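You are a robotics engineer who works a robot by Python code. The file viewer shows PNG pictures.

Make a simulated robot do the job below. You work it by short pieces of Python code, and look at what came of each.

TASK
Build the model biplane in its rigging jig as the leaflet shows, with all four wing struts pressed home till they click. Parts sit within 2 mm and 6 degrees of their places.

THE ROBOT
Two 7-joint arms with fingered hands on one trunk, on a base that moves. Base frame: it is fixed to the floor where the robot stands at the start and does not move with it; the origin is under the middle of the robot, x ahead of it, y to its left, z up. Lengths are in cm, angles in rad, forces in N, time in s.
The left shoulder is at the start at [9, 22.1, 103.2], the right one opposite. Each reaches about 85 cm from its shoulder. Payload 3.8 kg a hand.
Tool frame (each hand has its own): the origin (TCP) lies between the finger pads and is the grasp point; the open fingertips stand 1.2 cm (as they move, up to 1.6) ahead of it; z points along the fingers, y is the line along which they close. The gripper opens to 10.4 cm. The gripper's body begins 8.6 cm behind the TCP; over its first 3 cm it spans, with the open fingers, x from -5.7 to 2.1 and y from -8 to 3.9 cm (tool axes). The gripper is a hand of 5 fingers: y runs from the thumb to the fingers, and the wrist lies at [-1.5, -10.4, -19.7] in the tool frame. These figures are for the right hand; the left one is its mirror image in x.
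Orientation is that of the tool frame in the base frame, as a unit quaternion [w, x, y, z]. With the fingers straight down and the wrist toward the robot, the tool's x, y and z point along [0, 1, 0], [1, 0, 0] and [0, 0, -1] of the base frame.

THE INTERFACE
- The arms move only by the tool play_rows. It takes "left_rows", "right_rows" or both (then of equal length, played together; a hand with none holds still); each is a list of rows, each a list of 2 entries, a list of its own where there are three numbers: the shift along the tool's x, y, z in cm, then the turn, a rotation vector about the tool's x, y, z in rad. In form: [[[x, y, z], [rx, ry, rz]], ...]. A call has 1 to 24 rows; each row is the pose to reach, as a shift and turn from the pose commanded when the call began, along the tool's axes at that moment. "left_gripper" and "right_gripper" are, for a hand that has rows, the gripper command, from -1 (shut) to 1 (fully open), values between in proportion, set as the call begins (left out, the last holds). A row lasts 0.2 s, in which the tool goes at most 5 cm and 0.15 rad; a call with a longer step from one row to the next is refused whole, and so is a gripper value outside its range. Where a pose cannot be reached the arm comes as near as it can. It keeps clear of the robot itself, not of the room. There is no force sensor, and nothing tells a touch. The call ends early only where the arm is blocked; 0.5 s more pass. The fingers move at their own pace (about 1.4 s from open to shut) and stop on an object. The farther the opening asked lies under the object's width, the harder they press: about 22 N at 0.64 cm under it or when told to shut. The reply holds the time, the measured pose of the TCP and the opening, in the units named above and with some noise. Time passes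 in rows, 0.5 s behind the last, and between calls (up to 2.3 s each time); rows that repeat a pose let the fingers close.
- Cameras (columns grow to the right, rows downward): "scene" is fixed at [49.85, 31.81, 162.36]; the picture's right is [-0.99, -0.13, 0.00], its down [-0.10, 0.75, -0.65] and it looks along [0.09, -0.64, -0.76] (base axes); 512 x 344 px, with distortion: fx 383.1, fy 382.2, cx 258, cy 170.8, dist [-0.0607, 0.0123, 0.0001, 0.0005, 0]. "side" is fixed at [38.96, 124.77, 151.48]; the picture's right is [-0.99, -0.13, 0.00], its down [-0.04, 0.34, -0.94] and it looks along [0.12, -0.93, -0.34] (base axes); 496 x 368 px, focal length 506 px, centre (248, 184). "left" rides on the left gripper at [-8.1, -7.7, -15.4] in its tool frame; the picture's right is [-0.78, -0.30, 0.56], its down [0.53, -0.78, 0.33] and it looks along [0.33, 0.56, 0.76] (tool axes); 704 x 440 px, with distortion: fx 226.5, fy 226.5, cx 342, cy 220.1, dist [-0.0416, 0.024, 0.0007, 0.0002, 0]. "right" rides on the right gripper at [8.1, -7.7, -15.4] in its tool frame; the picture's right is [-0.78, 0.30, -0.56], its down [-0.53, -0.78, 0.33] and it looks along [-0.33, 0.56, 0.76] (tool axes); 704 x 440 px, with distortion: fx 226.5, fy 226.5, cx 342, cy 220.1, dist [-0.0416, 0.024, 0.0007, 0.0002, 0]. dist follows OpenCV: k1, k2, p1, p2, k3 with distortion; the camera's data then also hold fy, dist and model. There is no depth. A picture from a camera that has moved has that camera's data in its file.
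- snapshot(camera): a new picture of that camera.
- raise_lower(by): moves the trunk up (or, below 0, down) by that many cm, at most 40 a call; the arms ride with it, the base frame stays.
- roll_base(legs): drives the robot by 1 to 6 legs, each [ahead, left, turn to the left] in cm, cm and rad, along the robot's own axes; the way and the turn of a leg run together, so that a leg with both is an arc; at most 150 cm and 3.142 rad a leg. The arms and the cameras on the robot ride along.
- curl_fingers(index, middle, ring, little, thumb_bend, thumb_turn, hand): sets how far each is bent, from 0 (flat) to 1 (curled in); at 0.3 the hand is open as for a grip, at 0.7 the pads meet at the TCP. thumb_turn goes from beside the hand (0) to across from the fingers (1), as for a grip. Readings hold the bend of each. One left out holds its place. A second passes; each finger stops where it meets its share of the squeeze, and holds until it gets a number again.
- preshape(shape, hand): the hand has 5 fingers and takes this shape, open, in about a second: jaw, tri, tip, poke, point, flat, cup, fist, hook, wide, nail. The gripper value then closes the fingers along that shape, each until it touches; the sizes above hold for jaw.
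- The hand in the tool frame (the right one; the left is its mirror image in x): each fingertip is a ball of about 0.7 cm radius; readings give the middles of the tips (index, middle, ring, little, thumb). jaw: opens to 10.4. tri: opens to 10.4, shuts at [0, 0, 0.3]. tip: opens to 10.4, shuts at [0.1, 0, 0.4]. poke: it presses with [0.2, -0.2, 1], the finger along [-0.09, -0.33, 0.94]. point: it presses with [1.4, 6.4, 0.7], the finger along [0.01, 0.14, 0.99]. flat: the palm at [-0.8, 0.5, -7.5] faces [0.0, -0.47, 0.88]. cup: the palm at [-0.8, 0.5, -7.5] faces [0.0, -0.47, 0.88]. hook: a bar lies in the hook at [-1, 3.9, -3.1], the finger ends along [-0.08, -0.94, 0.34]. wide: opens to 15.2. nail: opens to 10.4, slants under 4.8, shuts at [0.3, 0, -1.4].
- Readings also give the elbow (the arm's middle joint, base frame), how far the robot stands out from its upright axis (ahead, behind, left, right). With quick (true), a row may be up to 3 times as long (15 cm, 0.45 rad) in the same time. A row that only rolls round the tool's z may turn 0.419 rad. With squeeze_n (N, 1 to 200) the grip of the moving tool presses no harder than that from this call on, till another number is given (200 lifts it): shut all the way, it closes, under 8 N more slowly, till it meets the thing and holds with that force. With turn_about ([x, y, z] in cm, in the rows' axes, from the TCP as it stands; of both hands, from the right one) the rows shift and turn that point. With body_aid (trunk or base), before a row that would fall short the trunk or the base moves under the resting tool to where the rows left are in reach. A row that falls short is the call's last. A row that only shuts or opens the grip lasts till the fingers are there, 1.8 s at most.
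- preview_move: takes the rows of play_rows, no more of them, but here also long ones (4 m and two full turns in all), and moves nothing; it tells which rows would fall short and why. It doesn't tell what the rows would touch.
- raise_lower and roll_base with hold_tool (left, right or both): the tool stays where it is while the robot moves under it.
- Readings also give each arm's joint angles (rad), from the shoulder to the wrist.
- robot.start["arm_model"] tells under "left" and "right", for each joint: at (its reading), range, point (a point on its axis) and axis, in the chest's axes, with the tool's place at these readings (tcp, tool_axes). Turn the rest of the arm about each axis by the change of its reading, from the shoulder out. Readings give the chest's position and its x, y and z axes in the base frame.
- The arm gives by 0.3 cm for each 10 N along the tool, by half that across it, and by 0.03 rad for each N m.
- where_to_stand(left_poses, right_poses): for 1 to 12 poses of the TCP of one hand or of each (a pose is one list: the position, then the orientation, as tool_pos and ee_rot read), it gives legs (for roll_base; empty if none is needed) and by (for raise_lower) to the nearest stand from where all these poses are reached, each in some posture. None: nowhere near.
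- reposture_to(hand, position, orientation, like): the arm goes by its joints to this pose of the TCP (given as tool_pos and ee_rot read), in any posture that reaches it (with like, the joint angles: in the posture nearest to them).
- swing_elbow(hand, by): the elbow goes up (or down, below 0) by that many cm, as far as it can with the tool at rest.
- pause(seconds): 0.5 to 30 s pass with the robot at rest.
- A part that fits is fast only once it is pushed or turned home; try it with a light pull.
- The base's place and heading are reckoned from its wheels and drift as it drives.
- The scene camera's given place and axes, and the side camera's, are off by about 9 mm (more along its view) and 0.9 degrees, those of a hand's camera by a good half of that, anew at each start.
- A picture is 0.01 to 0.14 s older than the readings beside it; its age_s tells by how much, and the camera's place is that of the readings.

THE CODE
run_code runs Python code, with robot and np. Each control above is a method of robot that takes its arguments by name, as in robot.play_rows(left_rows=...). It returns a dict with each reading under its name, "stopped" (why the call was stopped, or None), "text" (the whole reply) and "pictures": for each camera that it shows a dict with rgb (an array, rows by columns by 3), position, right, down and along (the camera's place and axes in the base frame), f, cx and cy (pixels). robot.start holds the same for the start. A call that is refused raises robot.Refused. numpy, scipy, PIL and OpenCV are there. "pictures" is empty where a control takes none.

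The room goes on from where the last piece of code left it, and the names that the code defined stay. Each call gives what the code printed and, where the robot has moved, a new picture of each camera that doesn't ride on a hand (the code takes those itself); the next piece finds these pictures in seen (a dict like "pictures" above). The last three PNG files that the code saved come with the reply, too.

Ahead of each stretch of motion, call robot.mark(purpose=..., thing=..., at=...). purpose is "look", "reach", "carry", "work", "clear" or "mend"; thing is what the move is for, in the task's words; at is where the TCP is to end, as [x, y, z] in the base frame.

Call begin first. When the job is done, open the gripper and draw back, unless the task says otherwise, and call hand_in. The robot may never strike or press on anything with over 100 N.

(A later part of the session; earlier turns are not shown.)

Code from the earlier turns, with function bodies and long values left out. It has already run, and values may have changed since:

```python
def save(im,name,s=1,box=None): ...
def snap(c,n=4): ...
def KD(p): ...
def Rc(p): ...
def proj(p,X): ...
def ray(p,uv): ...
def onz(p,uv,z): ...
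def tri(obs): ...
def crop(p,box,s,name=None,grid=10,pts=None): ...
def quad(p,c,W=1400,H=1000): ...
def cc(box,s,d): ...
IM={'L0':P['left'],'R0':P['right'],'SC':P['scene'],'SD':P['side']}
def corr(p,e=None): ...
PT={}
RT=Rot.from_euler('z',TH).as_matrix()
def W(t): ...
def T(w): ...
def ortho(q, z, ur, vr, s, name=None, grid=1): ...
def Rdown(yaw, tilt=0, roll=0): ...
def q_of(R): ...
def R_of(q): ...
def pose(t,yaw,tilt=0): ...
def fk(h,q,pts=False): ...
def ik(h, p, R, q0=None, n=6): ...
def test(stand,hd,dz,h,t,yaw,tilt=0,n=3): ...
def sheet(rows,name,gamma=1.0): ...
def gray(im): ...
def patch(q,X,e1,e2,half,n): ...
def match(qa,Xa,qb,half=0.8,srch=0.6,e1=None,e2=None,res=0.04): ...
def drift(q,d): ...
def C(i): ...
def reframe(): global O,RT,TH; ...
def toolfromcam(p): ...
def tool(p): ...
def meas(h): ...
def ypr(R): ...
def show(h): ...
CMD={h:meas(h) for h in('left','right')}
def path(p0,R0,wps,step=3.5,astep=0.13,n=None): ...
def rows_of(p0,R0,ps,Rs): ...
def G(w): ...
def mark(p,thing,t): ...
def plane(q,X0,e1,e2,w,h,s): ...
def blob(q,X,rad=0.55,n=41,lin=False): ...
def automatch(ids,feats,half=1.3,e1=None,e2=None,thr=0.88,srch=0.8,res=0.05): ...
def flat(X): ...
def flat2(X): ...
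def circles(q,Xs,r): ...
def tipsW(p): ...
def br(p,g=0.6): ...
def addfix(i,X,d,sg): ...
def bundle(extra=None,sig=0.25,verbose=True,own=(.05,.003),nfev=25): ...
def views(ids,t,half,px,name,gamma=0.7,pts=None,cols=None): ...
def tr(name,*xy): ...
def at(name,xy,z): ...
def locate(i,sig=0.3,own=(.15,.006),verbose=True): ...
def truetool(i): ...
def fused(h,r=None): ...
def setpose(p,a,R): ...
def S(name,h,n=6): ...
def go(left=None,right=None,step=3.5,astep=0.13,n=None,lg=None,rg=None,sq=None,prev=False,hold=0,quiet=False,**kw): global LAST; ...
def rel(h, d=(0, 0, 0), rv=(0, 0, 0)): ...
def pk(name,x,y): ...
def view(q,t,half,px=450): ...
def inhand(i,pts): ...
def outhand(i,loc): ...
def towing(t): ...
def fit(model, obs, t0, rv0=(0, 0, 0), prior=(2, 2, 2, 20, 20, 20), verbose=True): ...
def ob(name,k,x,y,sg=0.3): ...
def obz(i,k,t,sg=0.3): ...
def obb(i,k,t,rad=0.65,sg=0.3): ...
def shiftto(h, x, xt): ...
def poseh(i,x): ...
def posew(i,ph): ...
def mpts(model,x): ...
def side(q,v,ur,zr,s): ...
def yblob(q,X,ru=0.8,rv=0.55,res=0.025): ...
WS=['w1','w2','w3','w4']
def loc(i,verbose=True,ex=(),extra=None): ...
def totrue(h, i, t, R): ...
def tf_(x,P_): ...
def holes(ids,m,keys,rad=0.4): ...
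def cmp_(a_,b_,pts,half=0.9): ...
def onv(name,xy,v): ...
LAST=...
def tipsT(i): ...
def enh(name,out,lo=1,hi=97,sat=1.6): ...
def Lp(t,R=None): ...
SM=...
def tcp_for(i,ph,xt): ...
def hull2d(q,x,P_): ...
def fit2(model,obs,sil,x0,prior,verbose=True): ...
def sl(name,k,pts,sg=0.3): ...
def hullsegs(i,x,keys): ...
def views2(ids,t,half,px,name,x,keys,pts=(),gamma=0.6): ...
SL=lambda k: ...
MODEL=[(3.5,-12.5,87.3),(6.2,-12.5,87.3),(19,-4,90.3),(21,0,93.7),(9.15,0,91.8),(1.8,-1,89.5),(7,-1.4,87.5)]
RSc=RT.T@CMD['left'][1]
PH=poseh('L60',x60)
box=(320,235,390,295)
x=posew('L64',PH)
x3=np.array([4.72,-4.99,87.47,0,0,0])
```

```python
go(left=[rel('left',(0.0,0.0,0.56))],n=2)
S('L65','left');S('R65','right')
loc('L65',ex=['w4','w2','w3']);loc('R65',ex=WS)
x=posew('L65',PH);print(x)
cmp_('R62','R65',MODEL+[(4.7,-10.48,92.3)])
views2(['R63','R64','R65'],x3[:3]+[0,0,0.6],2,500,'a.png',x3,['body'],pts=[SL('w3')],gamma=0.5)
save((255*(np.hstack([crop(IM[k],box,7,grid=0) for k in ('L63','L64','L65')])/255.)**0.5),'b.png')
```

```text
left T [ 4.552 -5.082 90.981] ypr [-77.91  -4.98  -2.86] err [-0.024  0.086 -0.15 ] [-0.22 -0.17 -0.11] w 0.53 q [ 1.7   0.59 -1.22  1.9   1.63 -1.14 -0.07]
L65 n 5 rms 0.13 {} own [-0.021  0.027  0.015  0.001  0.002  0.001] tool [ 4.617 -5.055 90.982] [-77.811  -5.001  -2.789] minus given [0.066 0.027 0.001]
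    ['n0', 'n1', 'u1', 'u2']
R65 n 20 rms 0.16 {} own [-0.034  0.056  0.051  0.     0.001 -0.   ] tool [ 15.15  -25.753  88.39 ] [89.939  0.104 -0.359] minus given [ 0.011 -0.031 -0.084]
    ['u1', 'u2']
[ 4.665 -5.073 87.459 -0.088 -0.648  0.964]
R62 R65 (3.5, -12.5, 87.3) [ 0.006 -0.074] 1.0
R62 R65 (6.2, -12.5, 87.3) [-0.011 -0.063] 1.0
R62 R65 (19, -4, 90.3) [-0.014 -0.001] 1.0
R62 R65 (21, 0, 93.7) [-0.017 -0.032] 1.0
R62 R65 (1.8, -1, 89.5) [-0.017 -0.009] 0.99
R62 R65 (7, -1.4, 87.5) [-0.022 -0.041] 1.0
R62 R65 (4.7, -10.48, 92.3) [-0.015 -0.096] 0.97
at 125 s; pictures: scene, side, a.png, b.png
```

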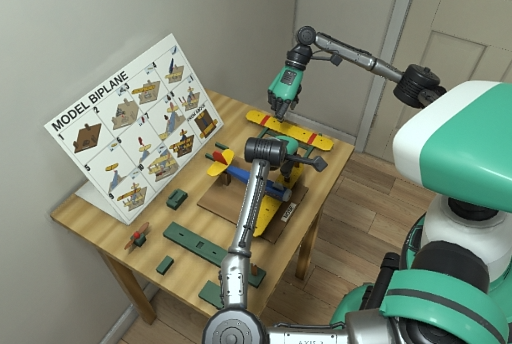

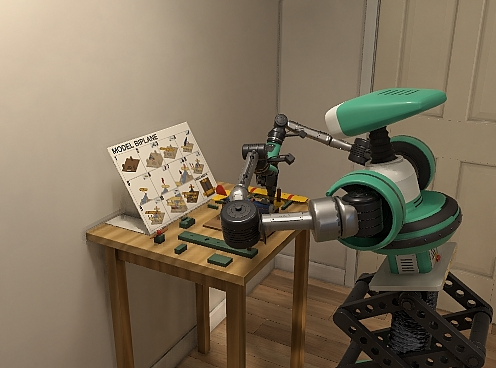

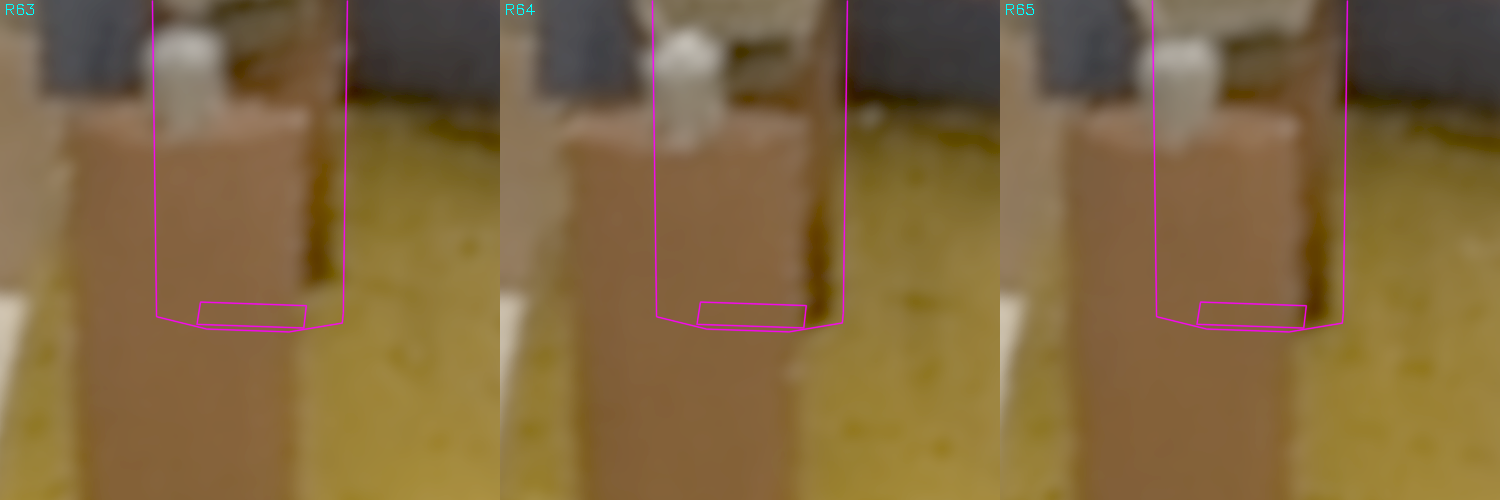

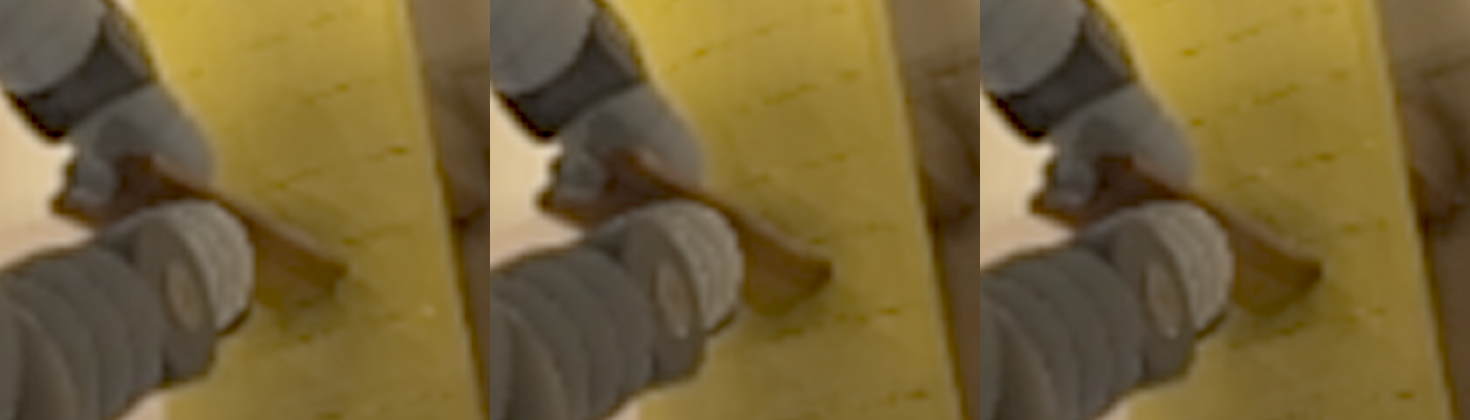

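```python
go(left=[rel('left',(0.03,0.03,0.2))],n=1)
S('L66','left');S('R66','right')
loc('L66',ex=['w4','w2','w3']);loc('R66',ex=WS)
x=posew('L66',PH);print(x)
cmp_('R65','R66',MODEL+[(4.7,-10.48,92.3)])
views2(['R64','R65','R66'],x3[:3]+[0,0,0.6],2,500,'a.png',x3,['body'],pts=[SL('w3')],gamma=0.5)
save((255*(np.hstack([crop(IM[k],box,7,grid=0) for k in ('L63','L65','L66')])/255.)**0.5),'b.png')
```

```text
left T [ 4.535 -5.055 91.153] ypr [-77.86  -4.94  -2.86] err [-0.07   0.084 -0.178] [-0.18 -0.17 -0.06] w 0.53 q [ 1.7   0.6  -1.22  1.9   1.63 -1.14 -0.07]
L66 n 5 rms 0.12 {} own [ 0.001  0.004 -0.017  0.     0.001 -0.   ] tool [ 4.552 -5.041 91.177] [-77.827  -4.97   -2.788] minus given [0.017 0.013 0.024]
    ['n0', 'n1', 'u1', 'u2']
R66 n 20 rms 0.13 {} own [-0.015  0.039  0.063 -0.     0.001 -0.   ] tool [ 15.148 -25.777  88.438] [89.929  0.094 -0.384] minus given [ 0.018  0.004 -0.073]
    ['u1', 'u2']
[ 4.6   -5.058 87.654 -0.058 -0.642  0.948]
R65 R66 (3.5, -12.5, 87.3) [-0.108  0.201] 1.0
R65 R66 (6.2, -12.5, 87.3) [-0.095  0.207] 1.0
R65 R66 (19, -4, 90.3) [-0.01   0.039] 0.99
R65 R66 (21, 0, 93.7) [-0.026  0.025] 1.0
R65 R66 (1.8, -1, 89.5) [-0.074  0.07 ] 1.0
R65 R66 (7, -1.4, 87.5) [-0.07   0.204] 1.0
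R65 R66 (4.7, -10.48, 92.3) [-0.13   0.373] 0.96
at 126 s; pictures: scene, side, a.png, b.png
```

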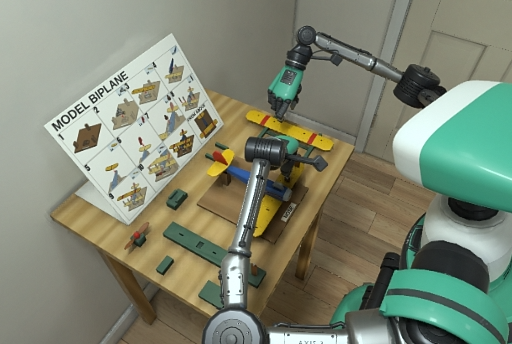

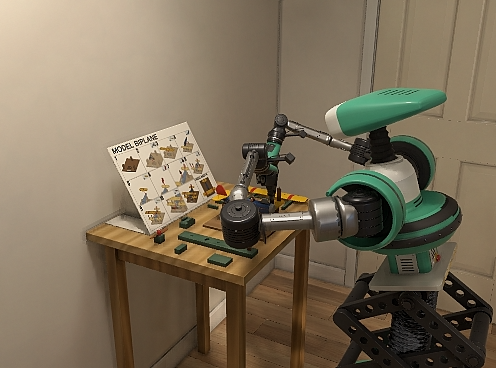

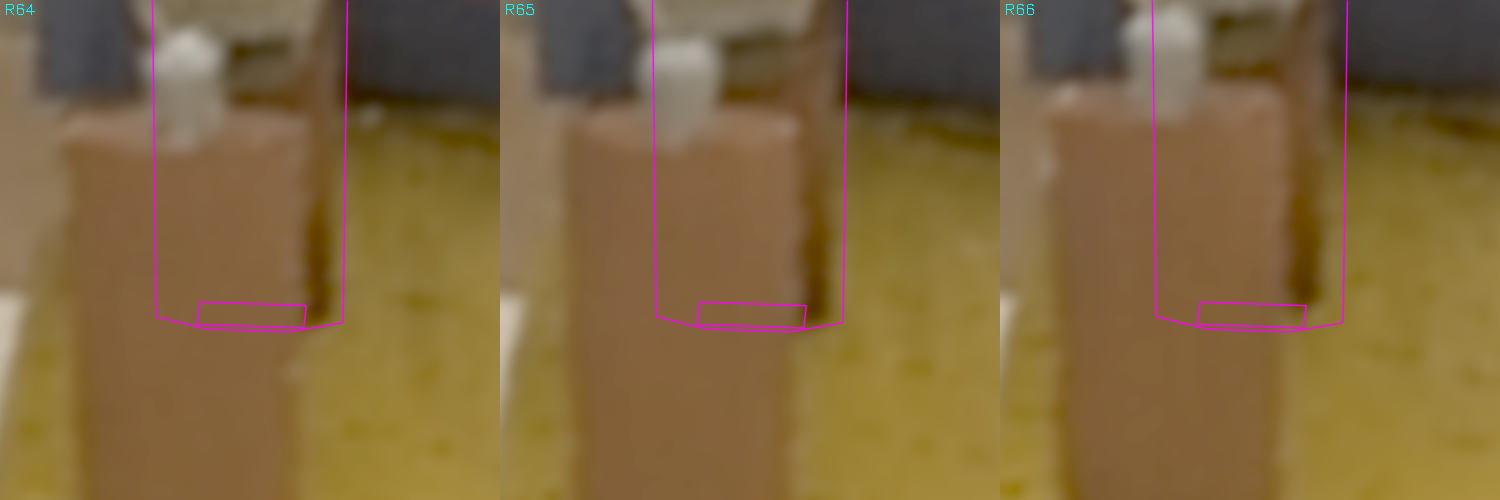

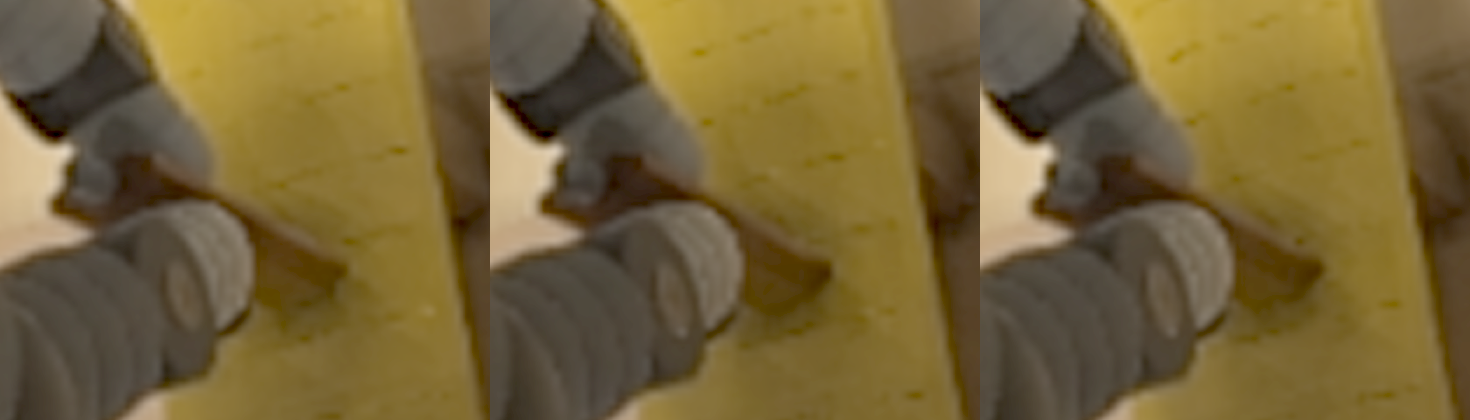

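```python
go(left=[rel('left',(0.12,0.05,-0.2))],n=1)
S('L67','left');S('R67','right')
loc('L67',ex=['w4','w2','w3']);loc('R67',ex=WS)
x=posew('L67',PH);print(x)
cmp_('R62','R67',MODEL+[(4.7,-10.48,92.3)])
```

```text
left T [ 4.636 -5.048 90.99 ] ypr [-77.82  -5.04  -2.84] err [-0.09   0.041 -0.141] [-0.27 -0.21 -0.02] w 0.53 q [ 1.7   0.6  -1.22  1.9   1.63 -1.13 -0.07]
L67 n 5 rms 0.14 {} own [-0.044  0.048  0.015  0.001  0.001 -0.001] tool [ 4.711 -5.011 90.989] [-77.817  -5.029  -2.78 ] minus given [ 0.075  0.037 -0.001]
    ['n0', 'n1', 'u1', 'u2']
R67 n 21 rms 0.10 {} own [ 0.005  0.041  0.048 -0.     0.     0.   ] tool [ 15.131 -25.781  88.432] [89.93   0.099 -0.378] minus given [ 0.037 -0.002 -0.049]
    ['u1', 'u2']
[ 4.76  -5.031 87.465 -0.114 -0.663  0.959]
R62 R67 (3.5, -12.5, 87.3) [ 0.123 -0.068] 1.0
R62 R67 (6.2, -12.5, 87.3) [ 0.13  -0.036] 1.0
R62 R67 (19, -4, 90.3) [-0.021 -0.031] 0.99
R62 R67 (21, 0, 93.7) [-0.019 -0.002] 1.0
R62 R67 (1.8, -1, 89.5) [-0.027  0.019] 1.0
R62 R67 (7, -1.4, 87.5) [-0.013 -0.012] 1.0
R62 R67 (4.7, -10.48, 92.3) [ 0.073 -0.019] 0.95
at 127 s; pictures: scene, side
```

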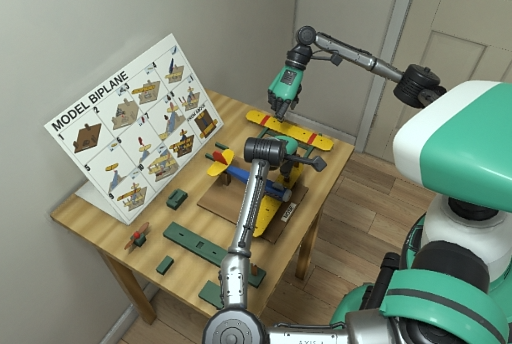

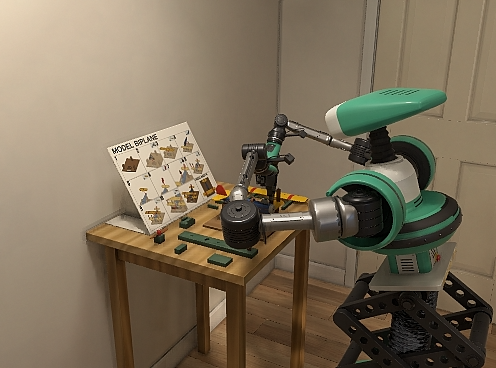

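```python
p0=T(CMD['left'][0]); Rn=RT.T@CMD['left'][1]
wps=[(p0+[0,0,3.5],Rn),((4.4,2,97),RSc),((3.6,16.8,94.3),RSc),((3.44,19.06,90.6),RSc),((3.44,19.06,88.6),RSc),((3.44,19.06,87.15),RSc)]
if go(left=wps,prev=True,n=14):
    mark('clear','wing strut',p0+[0,0,3.5])
    go(left=[rel('left')],n=1,lg=G(2.0))
    mark('reach','wing strut',(3.5,19.05,87.05))
    go(left=wps,n=14)
S('L68','left');S('R68','right');S('SC68','scene')
loc('L68',ex=WS);loc('R68',ex=WS)
print(tipsT('L68')[[0,4]],tipsT('L68')[[0,4]].mean(0))
cmp_('R56','R68',MODEL+[(4.7,-10.48,92.3)]);cmp_('SC48','SC68',MODEL+[(3.5,12.5,87.3),(6.2,12.5,87.3)])
segs=[]
for u in (0.03,3.5):
    x=np.array([u,19.03,83.53,0,0,0]); segs+=hullsegs('L68',x,['body'])+[x[:3]+[0,0,5.08]]
views(['L68'],(2.5,19,86.5),4,700,'a.png',0.6,pts=segs)
views(['L68','R68'],(4.7,0,89),9,750,'b.png',0.6,pts=[SL(k) for k in WS]+[(4.73,-4.99,92.55),(4.73,-10.48,92.55)])
```

```text
14 every row is in reach
left T [ 4.731 -5.059 90.846] ypr [-77.83  -5.01  -2.82] err [ 0.006  0.029 -0.285] [-0.24 -0.22 -0.03] w 1.83 q [ 1.7   0.6  -1.22  1.9   1.63 -1.13 -0.07]
left T [ 3.339 19.117 87.03 ] ypr [-77.26  -5.37  -1.98] err [-0.101  0.057 -0.12 ] [-0.05 -0.07 -0.25] w 1.82 q [ 1.4   1.33 -0.99  2.07  2.02 -1.16 -0.69]
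L68 n 14 rms 0.06 {} own [ 0.009  0.056 -0.     0.     0.001  0.   ] tool [ 3.364 19.172 87.005] [-77.225  -5.37   -1.946] minus given [ 0.025  0.056 -0.024]
    ['n0']
R68 n 19 rms 0.10 {} own [ 0.007  0.041  0.081  0.     0.    -0.001] tool [ 15.137 -25.774  88.45 ] [89.942  0.109 -0.368] minus given [ 0.051  0.004 -0.079]
    ['u1', 'u2']
[[ 3.617 17.406 86.785]
 [ 2.916 20.887 86.62 ]] [ 3.267 19.147 86.703]
R56 R68 (3.5, -12.5, 87.3) [ 0.101 -0.049] 0.99
R56 R68 (6.2, -12.5, 87.3) [ 0.119 -0.022] 1.0
R56 R68 (19, -4, 90.3) [ 0.005 -0.024] 0.99
R56 R68 (21, 0, 93.7) [0.02  0.071] 1.0
R56 R68 (9.15, 0, 91.8) [-0.002  0.136] 0.95
R56 R68 (1.8, -1, 89.5) [-0.049  0.125] 1.0
R56 R68 (7, -1.4, 87.5) [-0.003  0.012] 0.99
R56 R68 (4.7, -10.48, 92.3) [ 0.098 -0.021] 0.91
SC48 SC68 (3.5, -12.5, 87.3) [-0.003 -0.142] 0.92
SC48 SC68 (19, -4, 90.3) [-0.029 -0.002] 1.0
SC48 SC68 (21, 0, 93.7) [0.004 0.01 ] 1.0
SC48 SC68 (1.8, -1, 89.5) [ 0.049 -0.142] 0.97
SC48 SC68 (7, -1.4, 87.5) [ 0.06 -0.15] 0.92
at 131 s; pictures: scene, side, a.png, b.png
```

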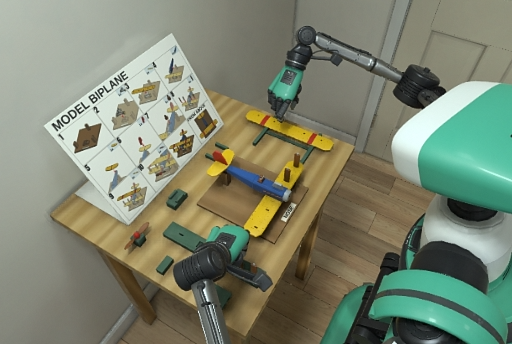

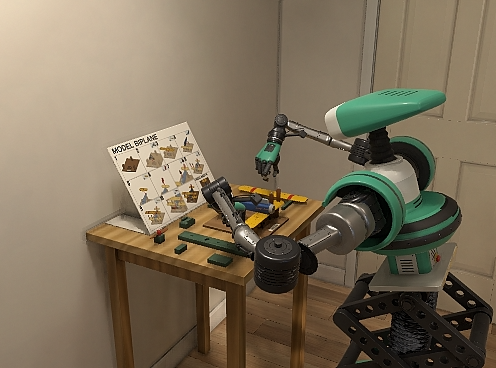

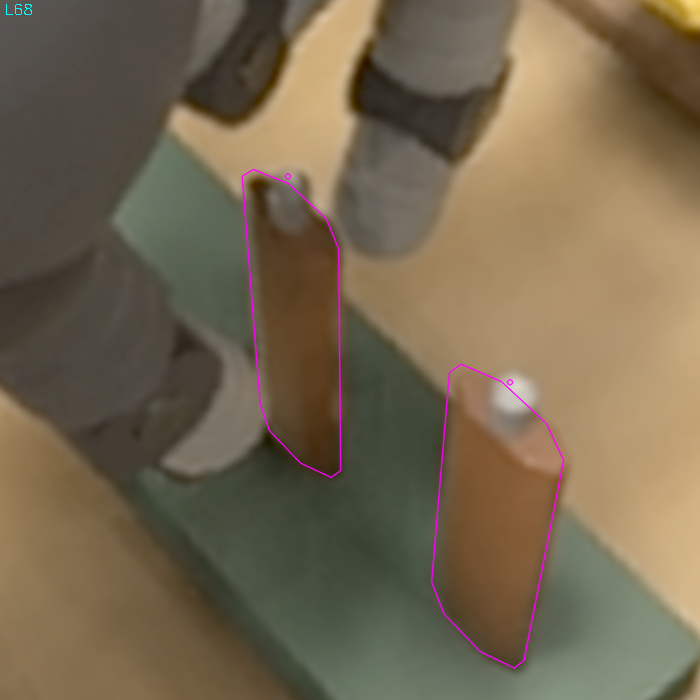

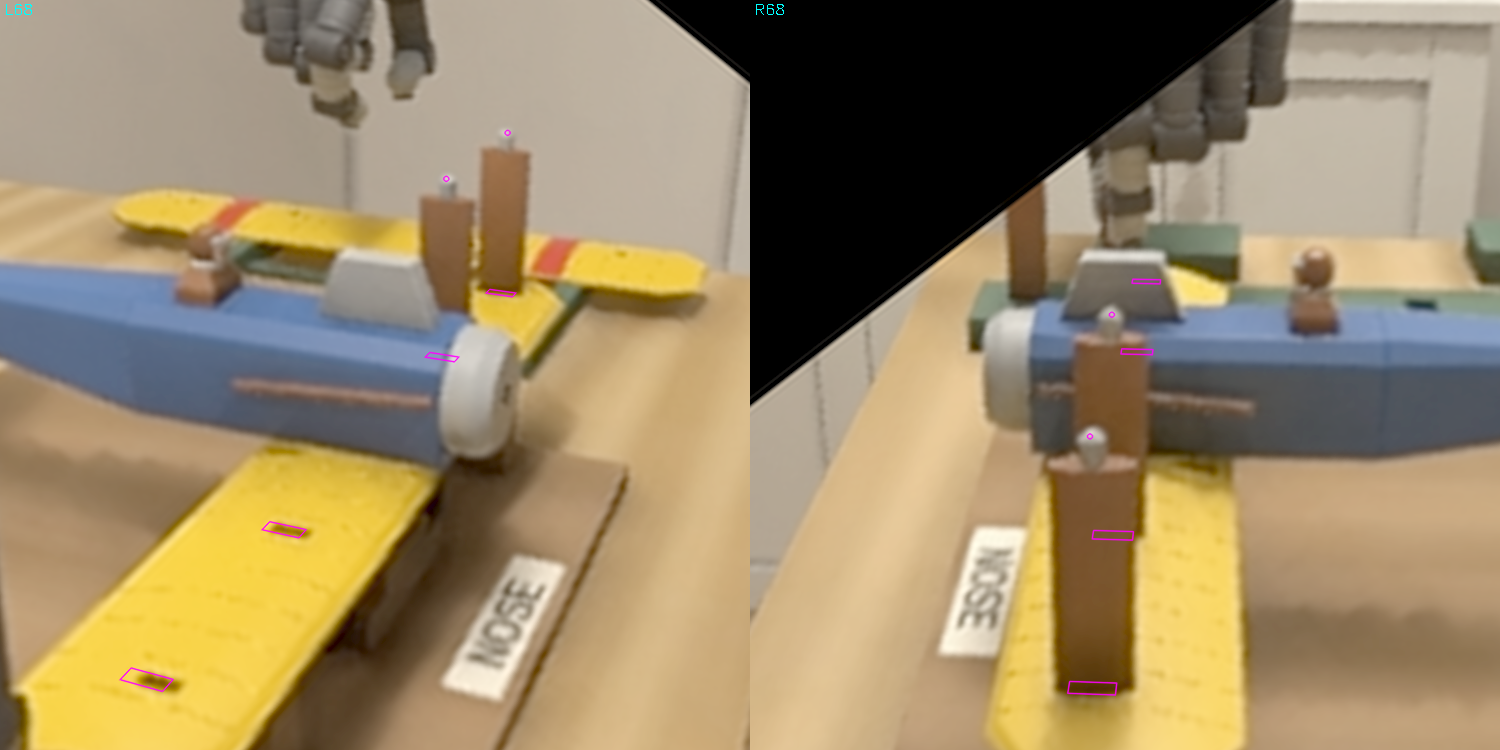

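```python
def slotpos(i,k,t=None):
    X=PT[k] if t is None else W(t)
    for _ in range(2):
        b=yblob(C(i),X)
        if b is None: return None
        X=onz(C(i),b,87.47)[0]
    return T(X)
for i in ('L56','L57','L59','L68'): print(i,[slotpos(i,k) for k in ('w1','w2')])
go(left=[rel('left',(0.13,-0.11,0.03))],n=1,lg=G(1.3))
S('L69','left');loc('L69',ex=WS)
print(tipsT('L69')[[0,4]],tipsT('L69')[[0,4]].mean(0));print([slotpos('L69',k) for k in ('w1','w2')])
```

```text
L56 [array([ 4.661, 10.514, 87.47 ]), array([ 4.659,  5.014, 87.47 ])]
L57 [array([ 4.712, 10.517, 87.47 ]), array([ 4.694,  5.012, 87.47 ])]
L59 [array([ 4.704, 10.511, 87.47 ]), array([ 4.71 ,  5.011, 87.47 ])]
L68 [array([ 4.479, 10.486, 87.47 ]), array([ 4.576,  4.996, 87.47 ])]
left T [ 3.437 18.943 87.138] ypr [-77.18  -5.35  -2.11] err [-0.133 -0.007 -0.042] [-0.05  0.06 -0.19] w 1.73 q [ 1.4   1.32 -0.99  2.07  2.02 -1.16 -0.68]
L69 n 14 rms 0.08 {} own [ 0.022  0.099 -0.011  0.001  0.002 -0.001] tool [ 3.479 19.04  87.108] [-77.177  -5.354  -1.995] minus given [ 0.041  0.097 -0.03 ]
    ['n0']
[[ 3.526 18.251 86.934]
 [ 3.192 19.961 86.87 ]] [ 3.359 19.106 86.902]
[array([ 4.506, 10.467, 87.47 ]), array([ 4.565,  4.968, 87.47 ])]
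at 132 s; pictures: scene, side
```

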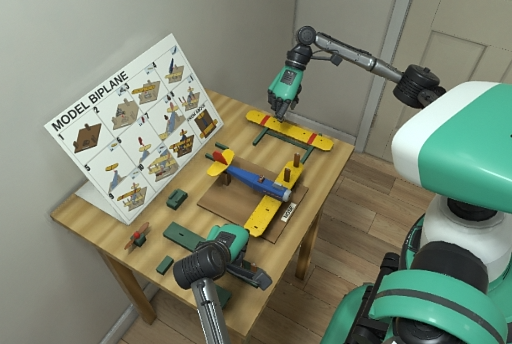

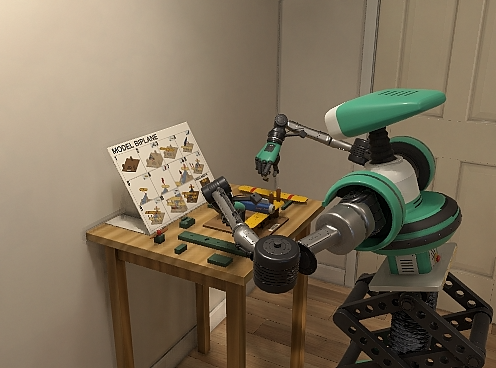

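```python
print(LAST['text'])
x=np.array([3.5,19.03,83.53,0,0,0])
S('L69b','left');loc('L69b',ex=WS)
views2(['L68','L69','L69b'],(3.5,19,86),3.2,500,'a.png',x,['body'],pts=[x[:3]+[0,0,5.08]])
r=robot.snapshot(camera='left');print(r.keys());print(r['text'])
```

```text
clock: 132.0
left_tool_pos: [58.08, -6.58, 87.04]
left_ee_rot: [0.045, 0.996, -0.074, -0.022]
left_grip_width: 1.73
left_shape: tip
left_bend: [0.7, 0.94, 0.96, 0.97, 0.65, 1.0]
left_fingertips: [[-0.12, 0.76, 0.25], [0.97, -0.29, -4.89], [2.51, -0.79, -5.68], [3.54, -0.79, -6.26], [-0.07, -0.98, 0.15]]
left_joint angles: [1.398, 1.325, -0.99, 2.066, 2.016, -1.164, -0.684]
left_elbow: [44.12, 32.49, 100.48]
right_tool_pos: [52.82, -52.43, 88.45]
right_ee_rot: [0.003, 0.184, 0.983, -0.002]
right_grip_width: 4.31
right_shape: nail
right_bend: [0.62, 0.93, 0.95, 0.96, 0.4, 1.0]
right_fingertips: [[0.02, 2.88, -1.36], [-0.89, -0.41, -4.73], [-2.48, -0.73, -5.58], [-3.57, -0.8, -6.14], [0.1, -2.98, -1.52]]
right_joint angles: [1.559, 0.927, -0.965, 1.358, 1.911, -1.625, -1.131]
right_elbow: [19.26, -58.42, 99.11]
left joints allow a turn about the tool's z of: [2.618, -3.142]
trunk travel left (down, up): [-12.5, 33.1]
robot x, y, heading: [8.93, -7.22, -0.376]
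stands out: [63.8, 38.7, 57.0, 51.2]
chest position: [13.78, -9.14, 104.29]
chest axes: [[0.8921, -0.3515, -0.284], [0.3666, 0.9304, 0.0], [0.2642, -0.1041, 0.9588]]
L69b n 14 rms 0.08 {} own [ 0.022  0.099 -0.011  0.     0.002 -0.001] tool [ 3.479 19.04  87.108] [-77.177  -5.355  -1.995] minus given [ 0.041  0.097 -0.03 ]
    ['n0']
dict_keys(['stopped', 'text', 'taken', 'pictures'])
taken
at 132 s; pictures: a.png
```

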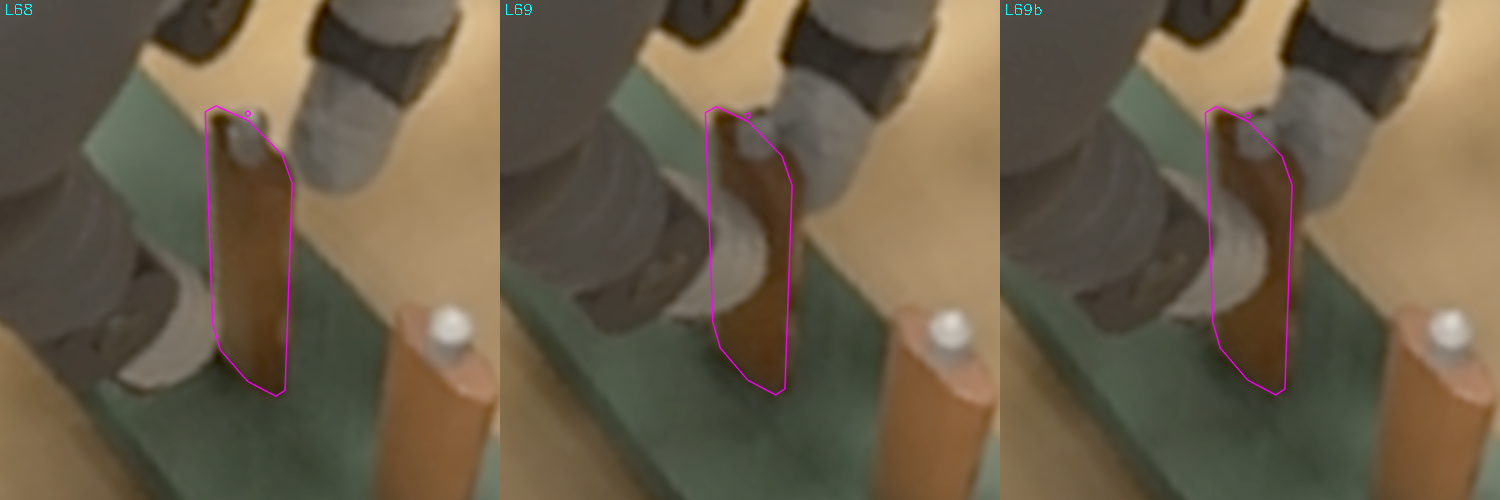

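```python
go(left=[rel('left')],n=1,lg=-1,sq=10)
S('L70','left');loc('L70',ex=WS)
print(tipsT('L70')[[0,4]],tipsT('L70')[[0,4]].mean(0), LAST['left_fingertips'])
views2(['L69','L70'],(3.5,19,86),3.2,600,'a.png',x,['body'],pts=[x[:3]+[0,0,5.08]])
save((255*(np.hstack([crop(IM[k],box,7,grid=0) for k in ('L59','L69','L70')])/255.)**0.5),'b.png')
```

```text
left T [ 3.476 18.967 87.125] ypr [-77.2   -5.37  -2.  ] err [-0.094  0.017 -0.055] [-0.05 -0.05 -0.19] w 1.15 q [ 1.4   1.32 -0.99  2.06  2.01 -1.16 -0.69]
L70 n 14 rms 0.09 {} own [ 0.022  0.087  0.016  0.     0.001 -0.   ] tool [ 3.509 19.034 87.074] [-77.187  -5.39   -1.954] minus given [ 0.033  0.066 -0.051]
    ['n0']
[[ 3.538 18.246 86.961]
 [ 3.228 19.81  86.93 ]] [ 3.383 19.028 86.945] [[-0.14, 0.76, 0.19], [0.8, -0.26, -5.42], [2.51, -0.67, -6.38], [3.59, -0.84, -6.76], [-0.1, -0.83, 0.07]]
at 133 s; pictures: scene, side, a.png, b.png
```

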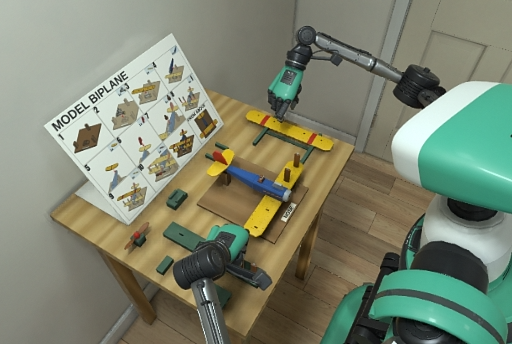

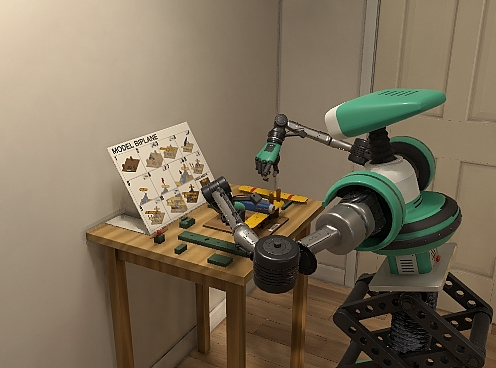

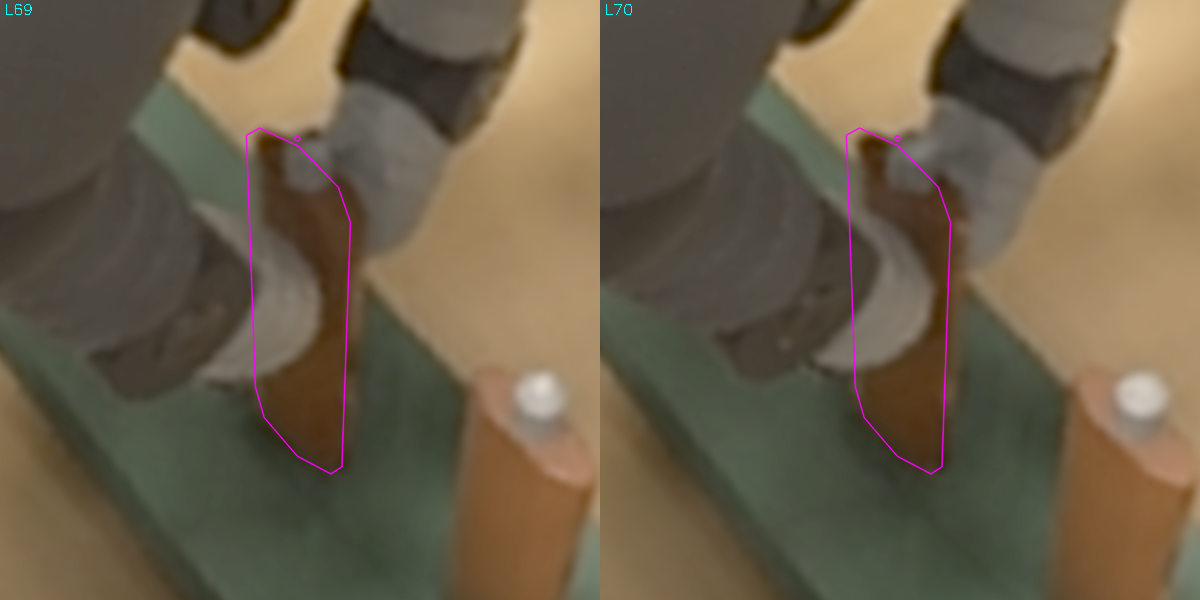

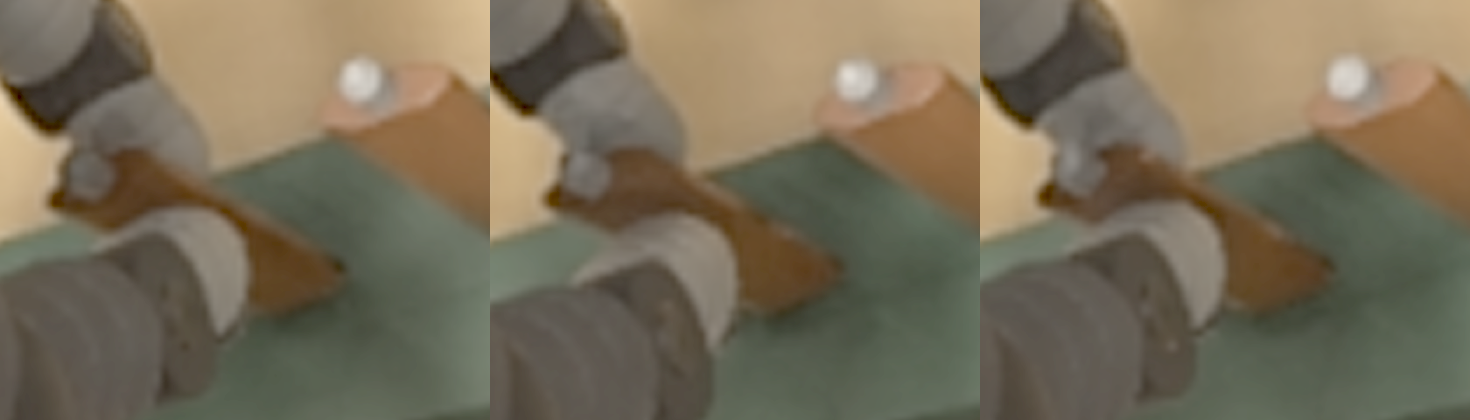

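```python
x=np.array([3.44,19.01,83.53,0,0,0]); PH10=poseh('L70',x); print(PH10[0])
p0=T(CMD['left'][0])
tgt=Lp((4.63,5.03,94.6),RSc)
mark('carry','wing strut',(4.6,5.03,90.95))
w1=[(p0+[0,0,1.5],RSc)]
go(left=w1,n=3)
w2=[(p0+[0.1,-0.6,5.2],RSc),((4.1,13,95.2),RSc),((4.5,6.5,95.3),RSc),tgt]
if go(left=w2,prev=True):
    go(left=w2,lg=-1,sq=22)
S('L71','left');S('R71','right')
loc('L71',ex=WS);loc('R71',ex=WS)
x=posew('L71',PH10);print(x)
print([slotpos('L71',k,t) for k,t in (('w1',(4.5,10.48,87.47)),('w2',(4.58,4.99,87.47)))])
views2(['L71','R71'],x[:3]+[0,0,1.6],2.9,760,'b.png',x,['body','ten'],pts=[SL('w2'),tf_(x,[SM['pin']])],gamma=0.5)
views(['L71','R71'],x[:3]+[0,0,1.6],2.9,760,'a.png',gamma=0.5)
save((255*(np.hstack([crop(IM[k],box,10,grid=0) for k in ('L60','L71')])/255.)**0.5),'c.png')
```

```text
[ 0.048 -0.325  3.529]
left T [ 3.618 18.913 88.505] ypr [-77.28  -5.38  -2.05] err [ 0.048 -0.037 -0.175] [-0.08  0.   -0.29] w 1.01 q [ 1.44  1.31 -1.    2.05  2.03 -1.19 -0.67]
7 every row is in reach
left T [ 4.577  4.937 94.258] ypr [-77.22  -5.26  -2.16] err [ 0.067 -0.063 -0.342] [ 0.02  0.13 -0.23] w 0.73 q [ 1.66  0.87 -1.06  2.    1.8  -1.24 -0.22]
L71 n 4 rms 0.06 {} own [-0.02   0.03  -0.036  0.001  0.001 -0.001] tool [ 4.617  4.987 94.297] [-77.236  -5.256  -2.036] minus given [0.04  0.051 0.039]
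    ['n0']
R71 n 19 rms 0.12 {} own [-0.018  0.03   0.046 -0.     0.    -0.   ] tool [ 15.151 -25.771  88.425] [89.947  0.121 -0.373] minus given [ 0.013 -0.002 -0.056]
    ['u1', 'u2']
[ 4.541  4.971 90.753  0.113  0.109 -0.057]
[array([ 4.513, 10.452, 87.47 ]), array([ 4.588,  4.962, 87.47 ])]
at 136 s; pictures: scene, side, b.png, a.png, c.png
```

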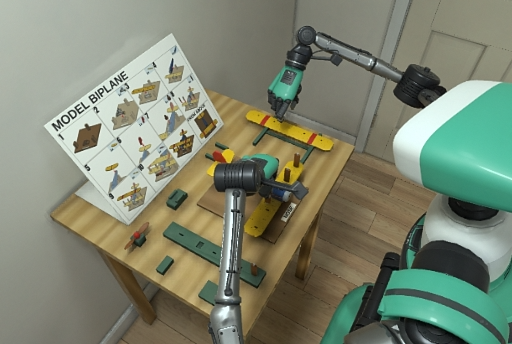

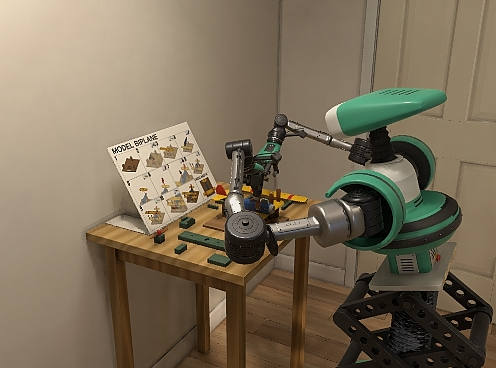

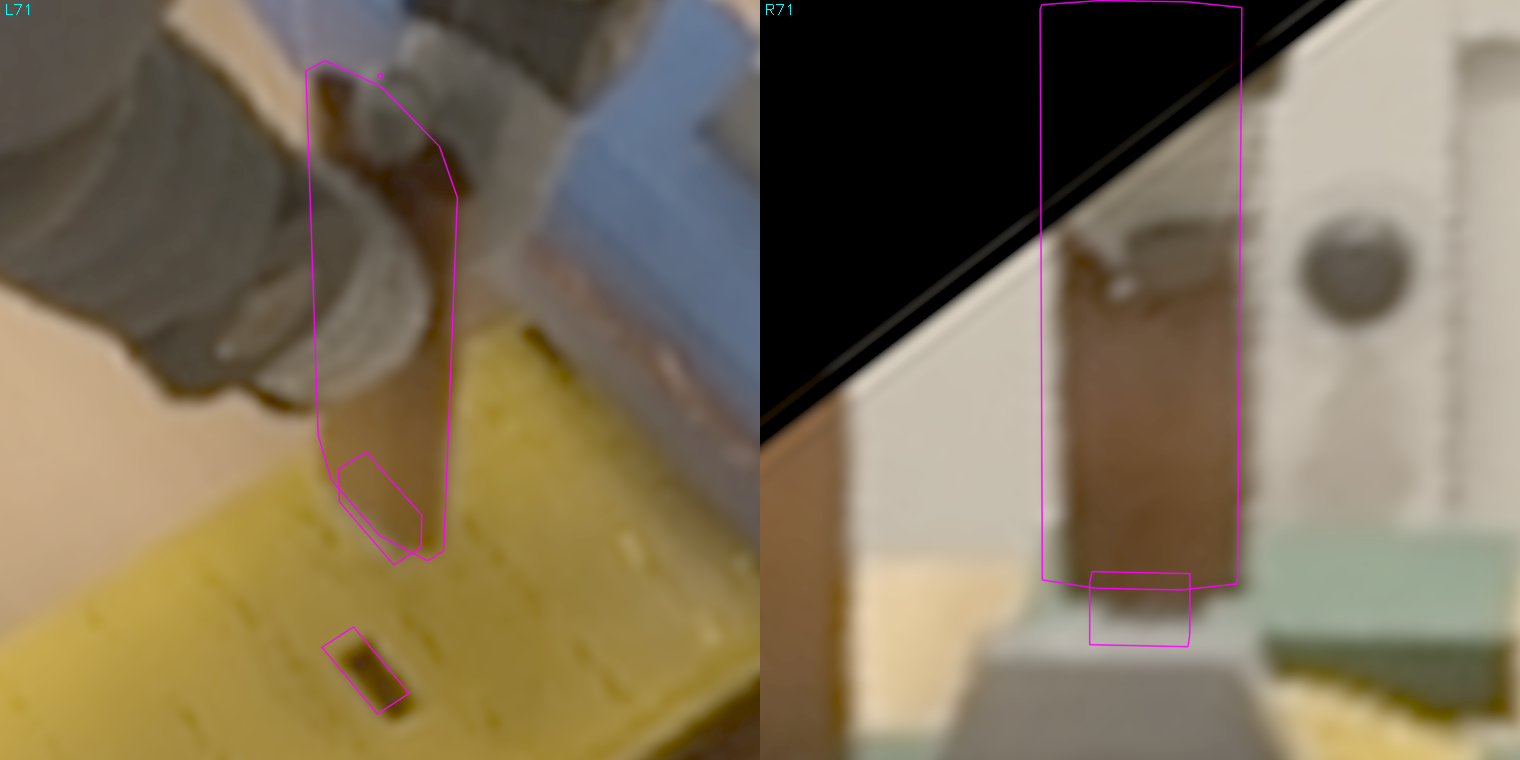

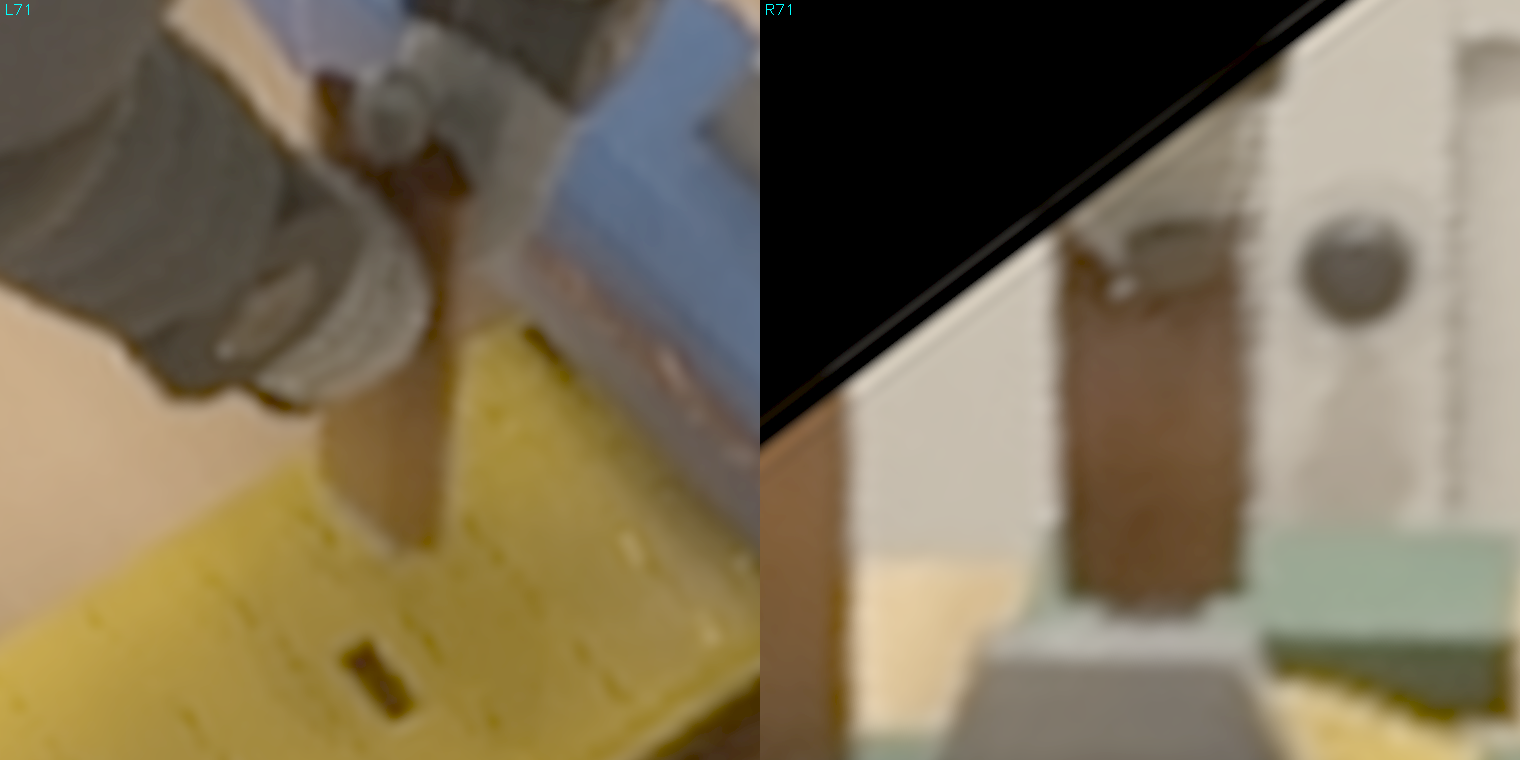

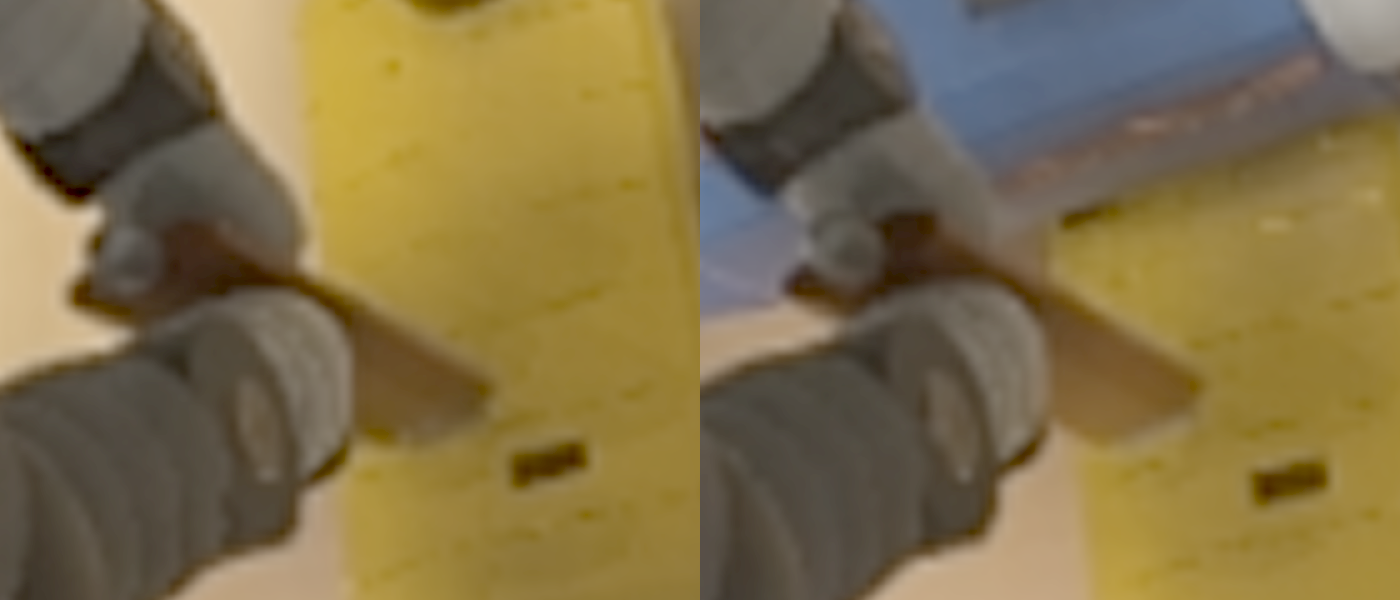

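```python
sil=[sl('a.png','body',[(312,90),(314,130),(328,70),(319,440),(457,380),(451,470),(444,535),(425,554),(471,185)]),
     sl('a.png','body',[(1056,280),(1058,420),(1061,560),(1250,300),(1250,440),(1247,570),(1085,599),(1220,599)],0.35)]
x71=fit2(SM,[],sil,x,(.2,.2,.1,3,3,3))
print(poseh('L71',x71)[0],PH[0])
views2(['L71','R71'],x[:3]+[0,0,1.6],2.9,760,'b.png',x71,['body','ten'],pts=[tf_(x71,[SM['pin']])],gamma=0.5)
```

```text
body le [ 0.2  0.  -0.5 -0.2  0.   0.1  0.   0.2  0.2] body ri [-0.5 -0.4 -0.3  0.2  0.  -0.3 -0.2 -0.1] 
pose [ 4.658  4.912 90.653  0.899 -1.029  2.494] sd [0.026 0.022 0.027 0.525 0.77  1.124]
[ 0.152 -0.251  3.633] [ 0.214 -0.279  3.506]
at 136 s; pictures: b.png
```

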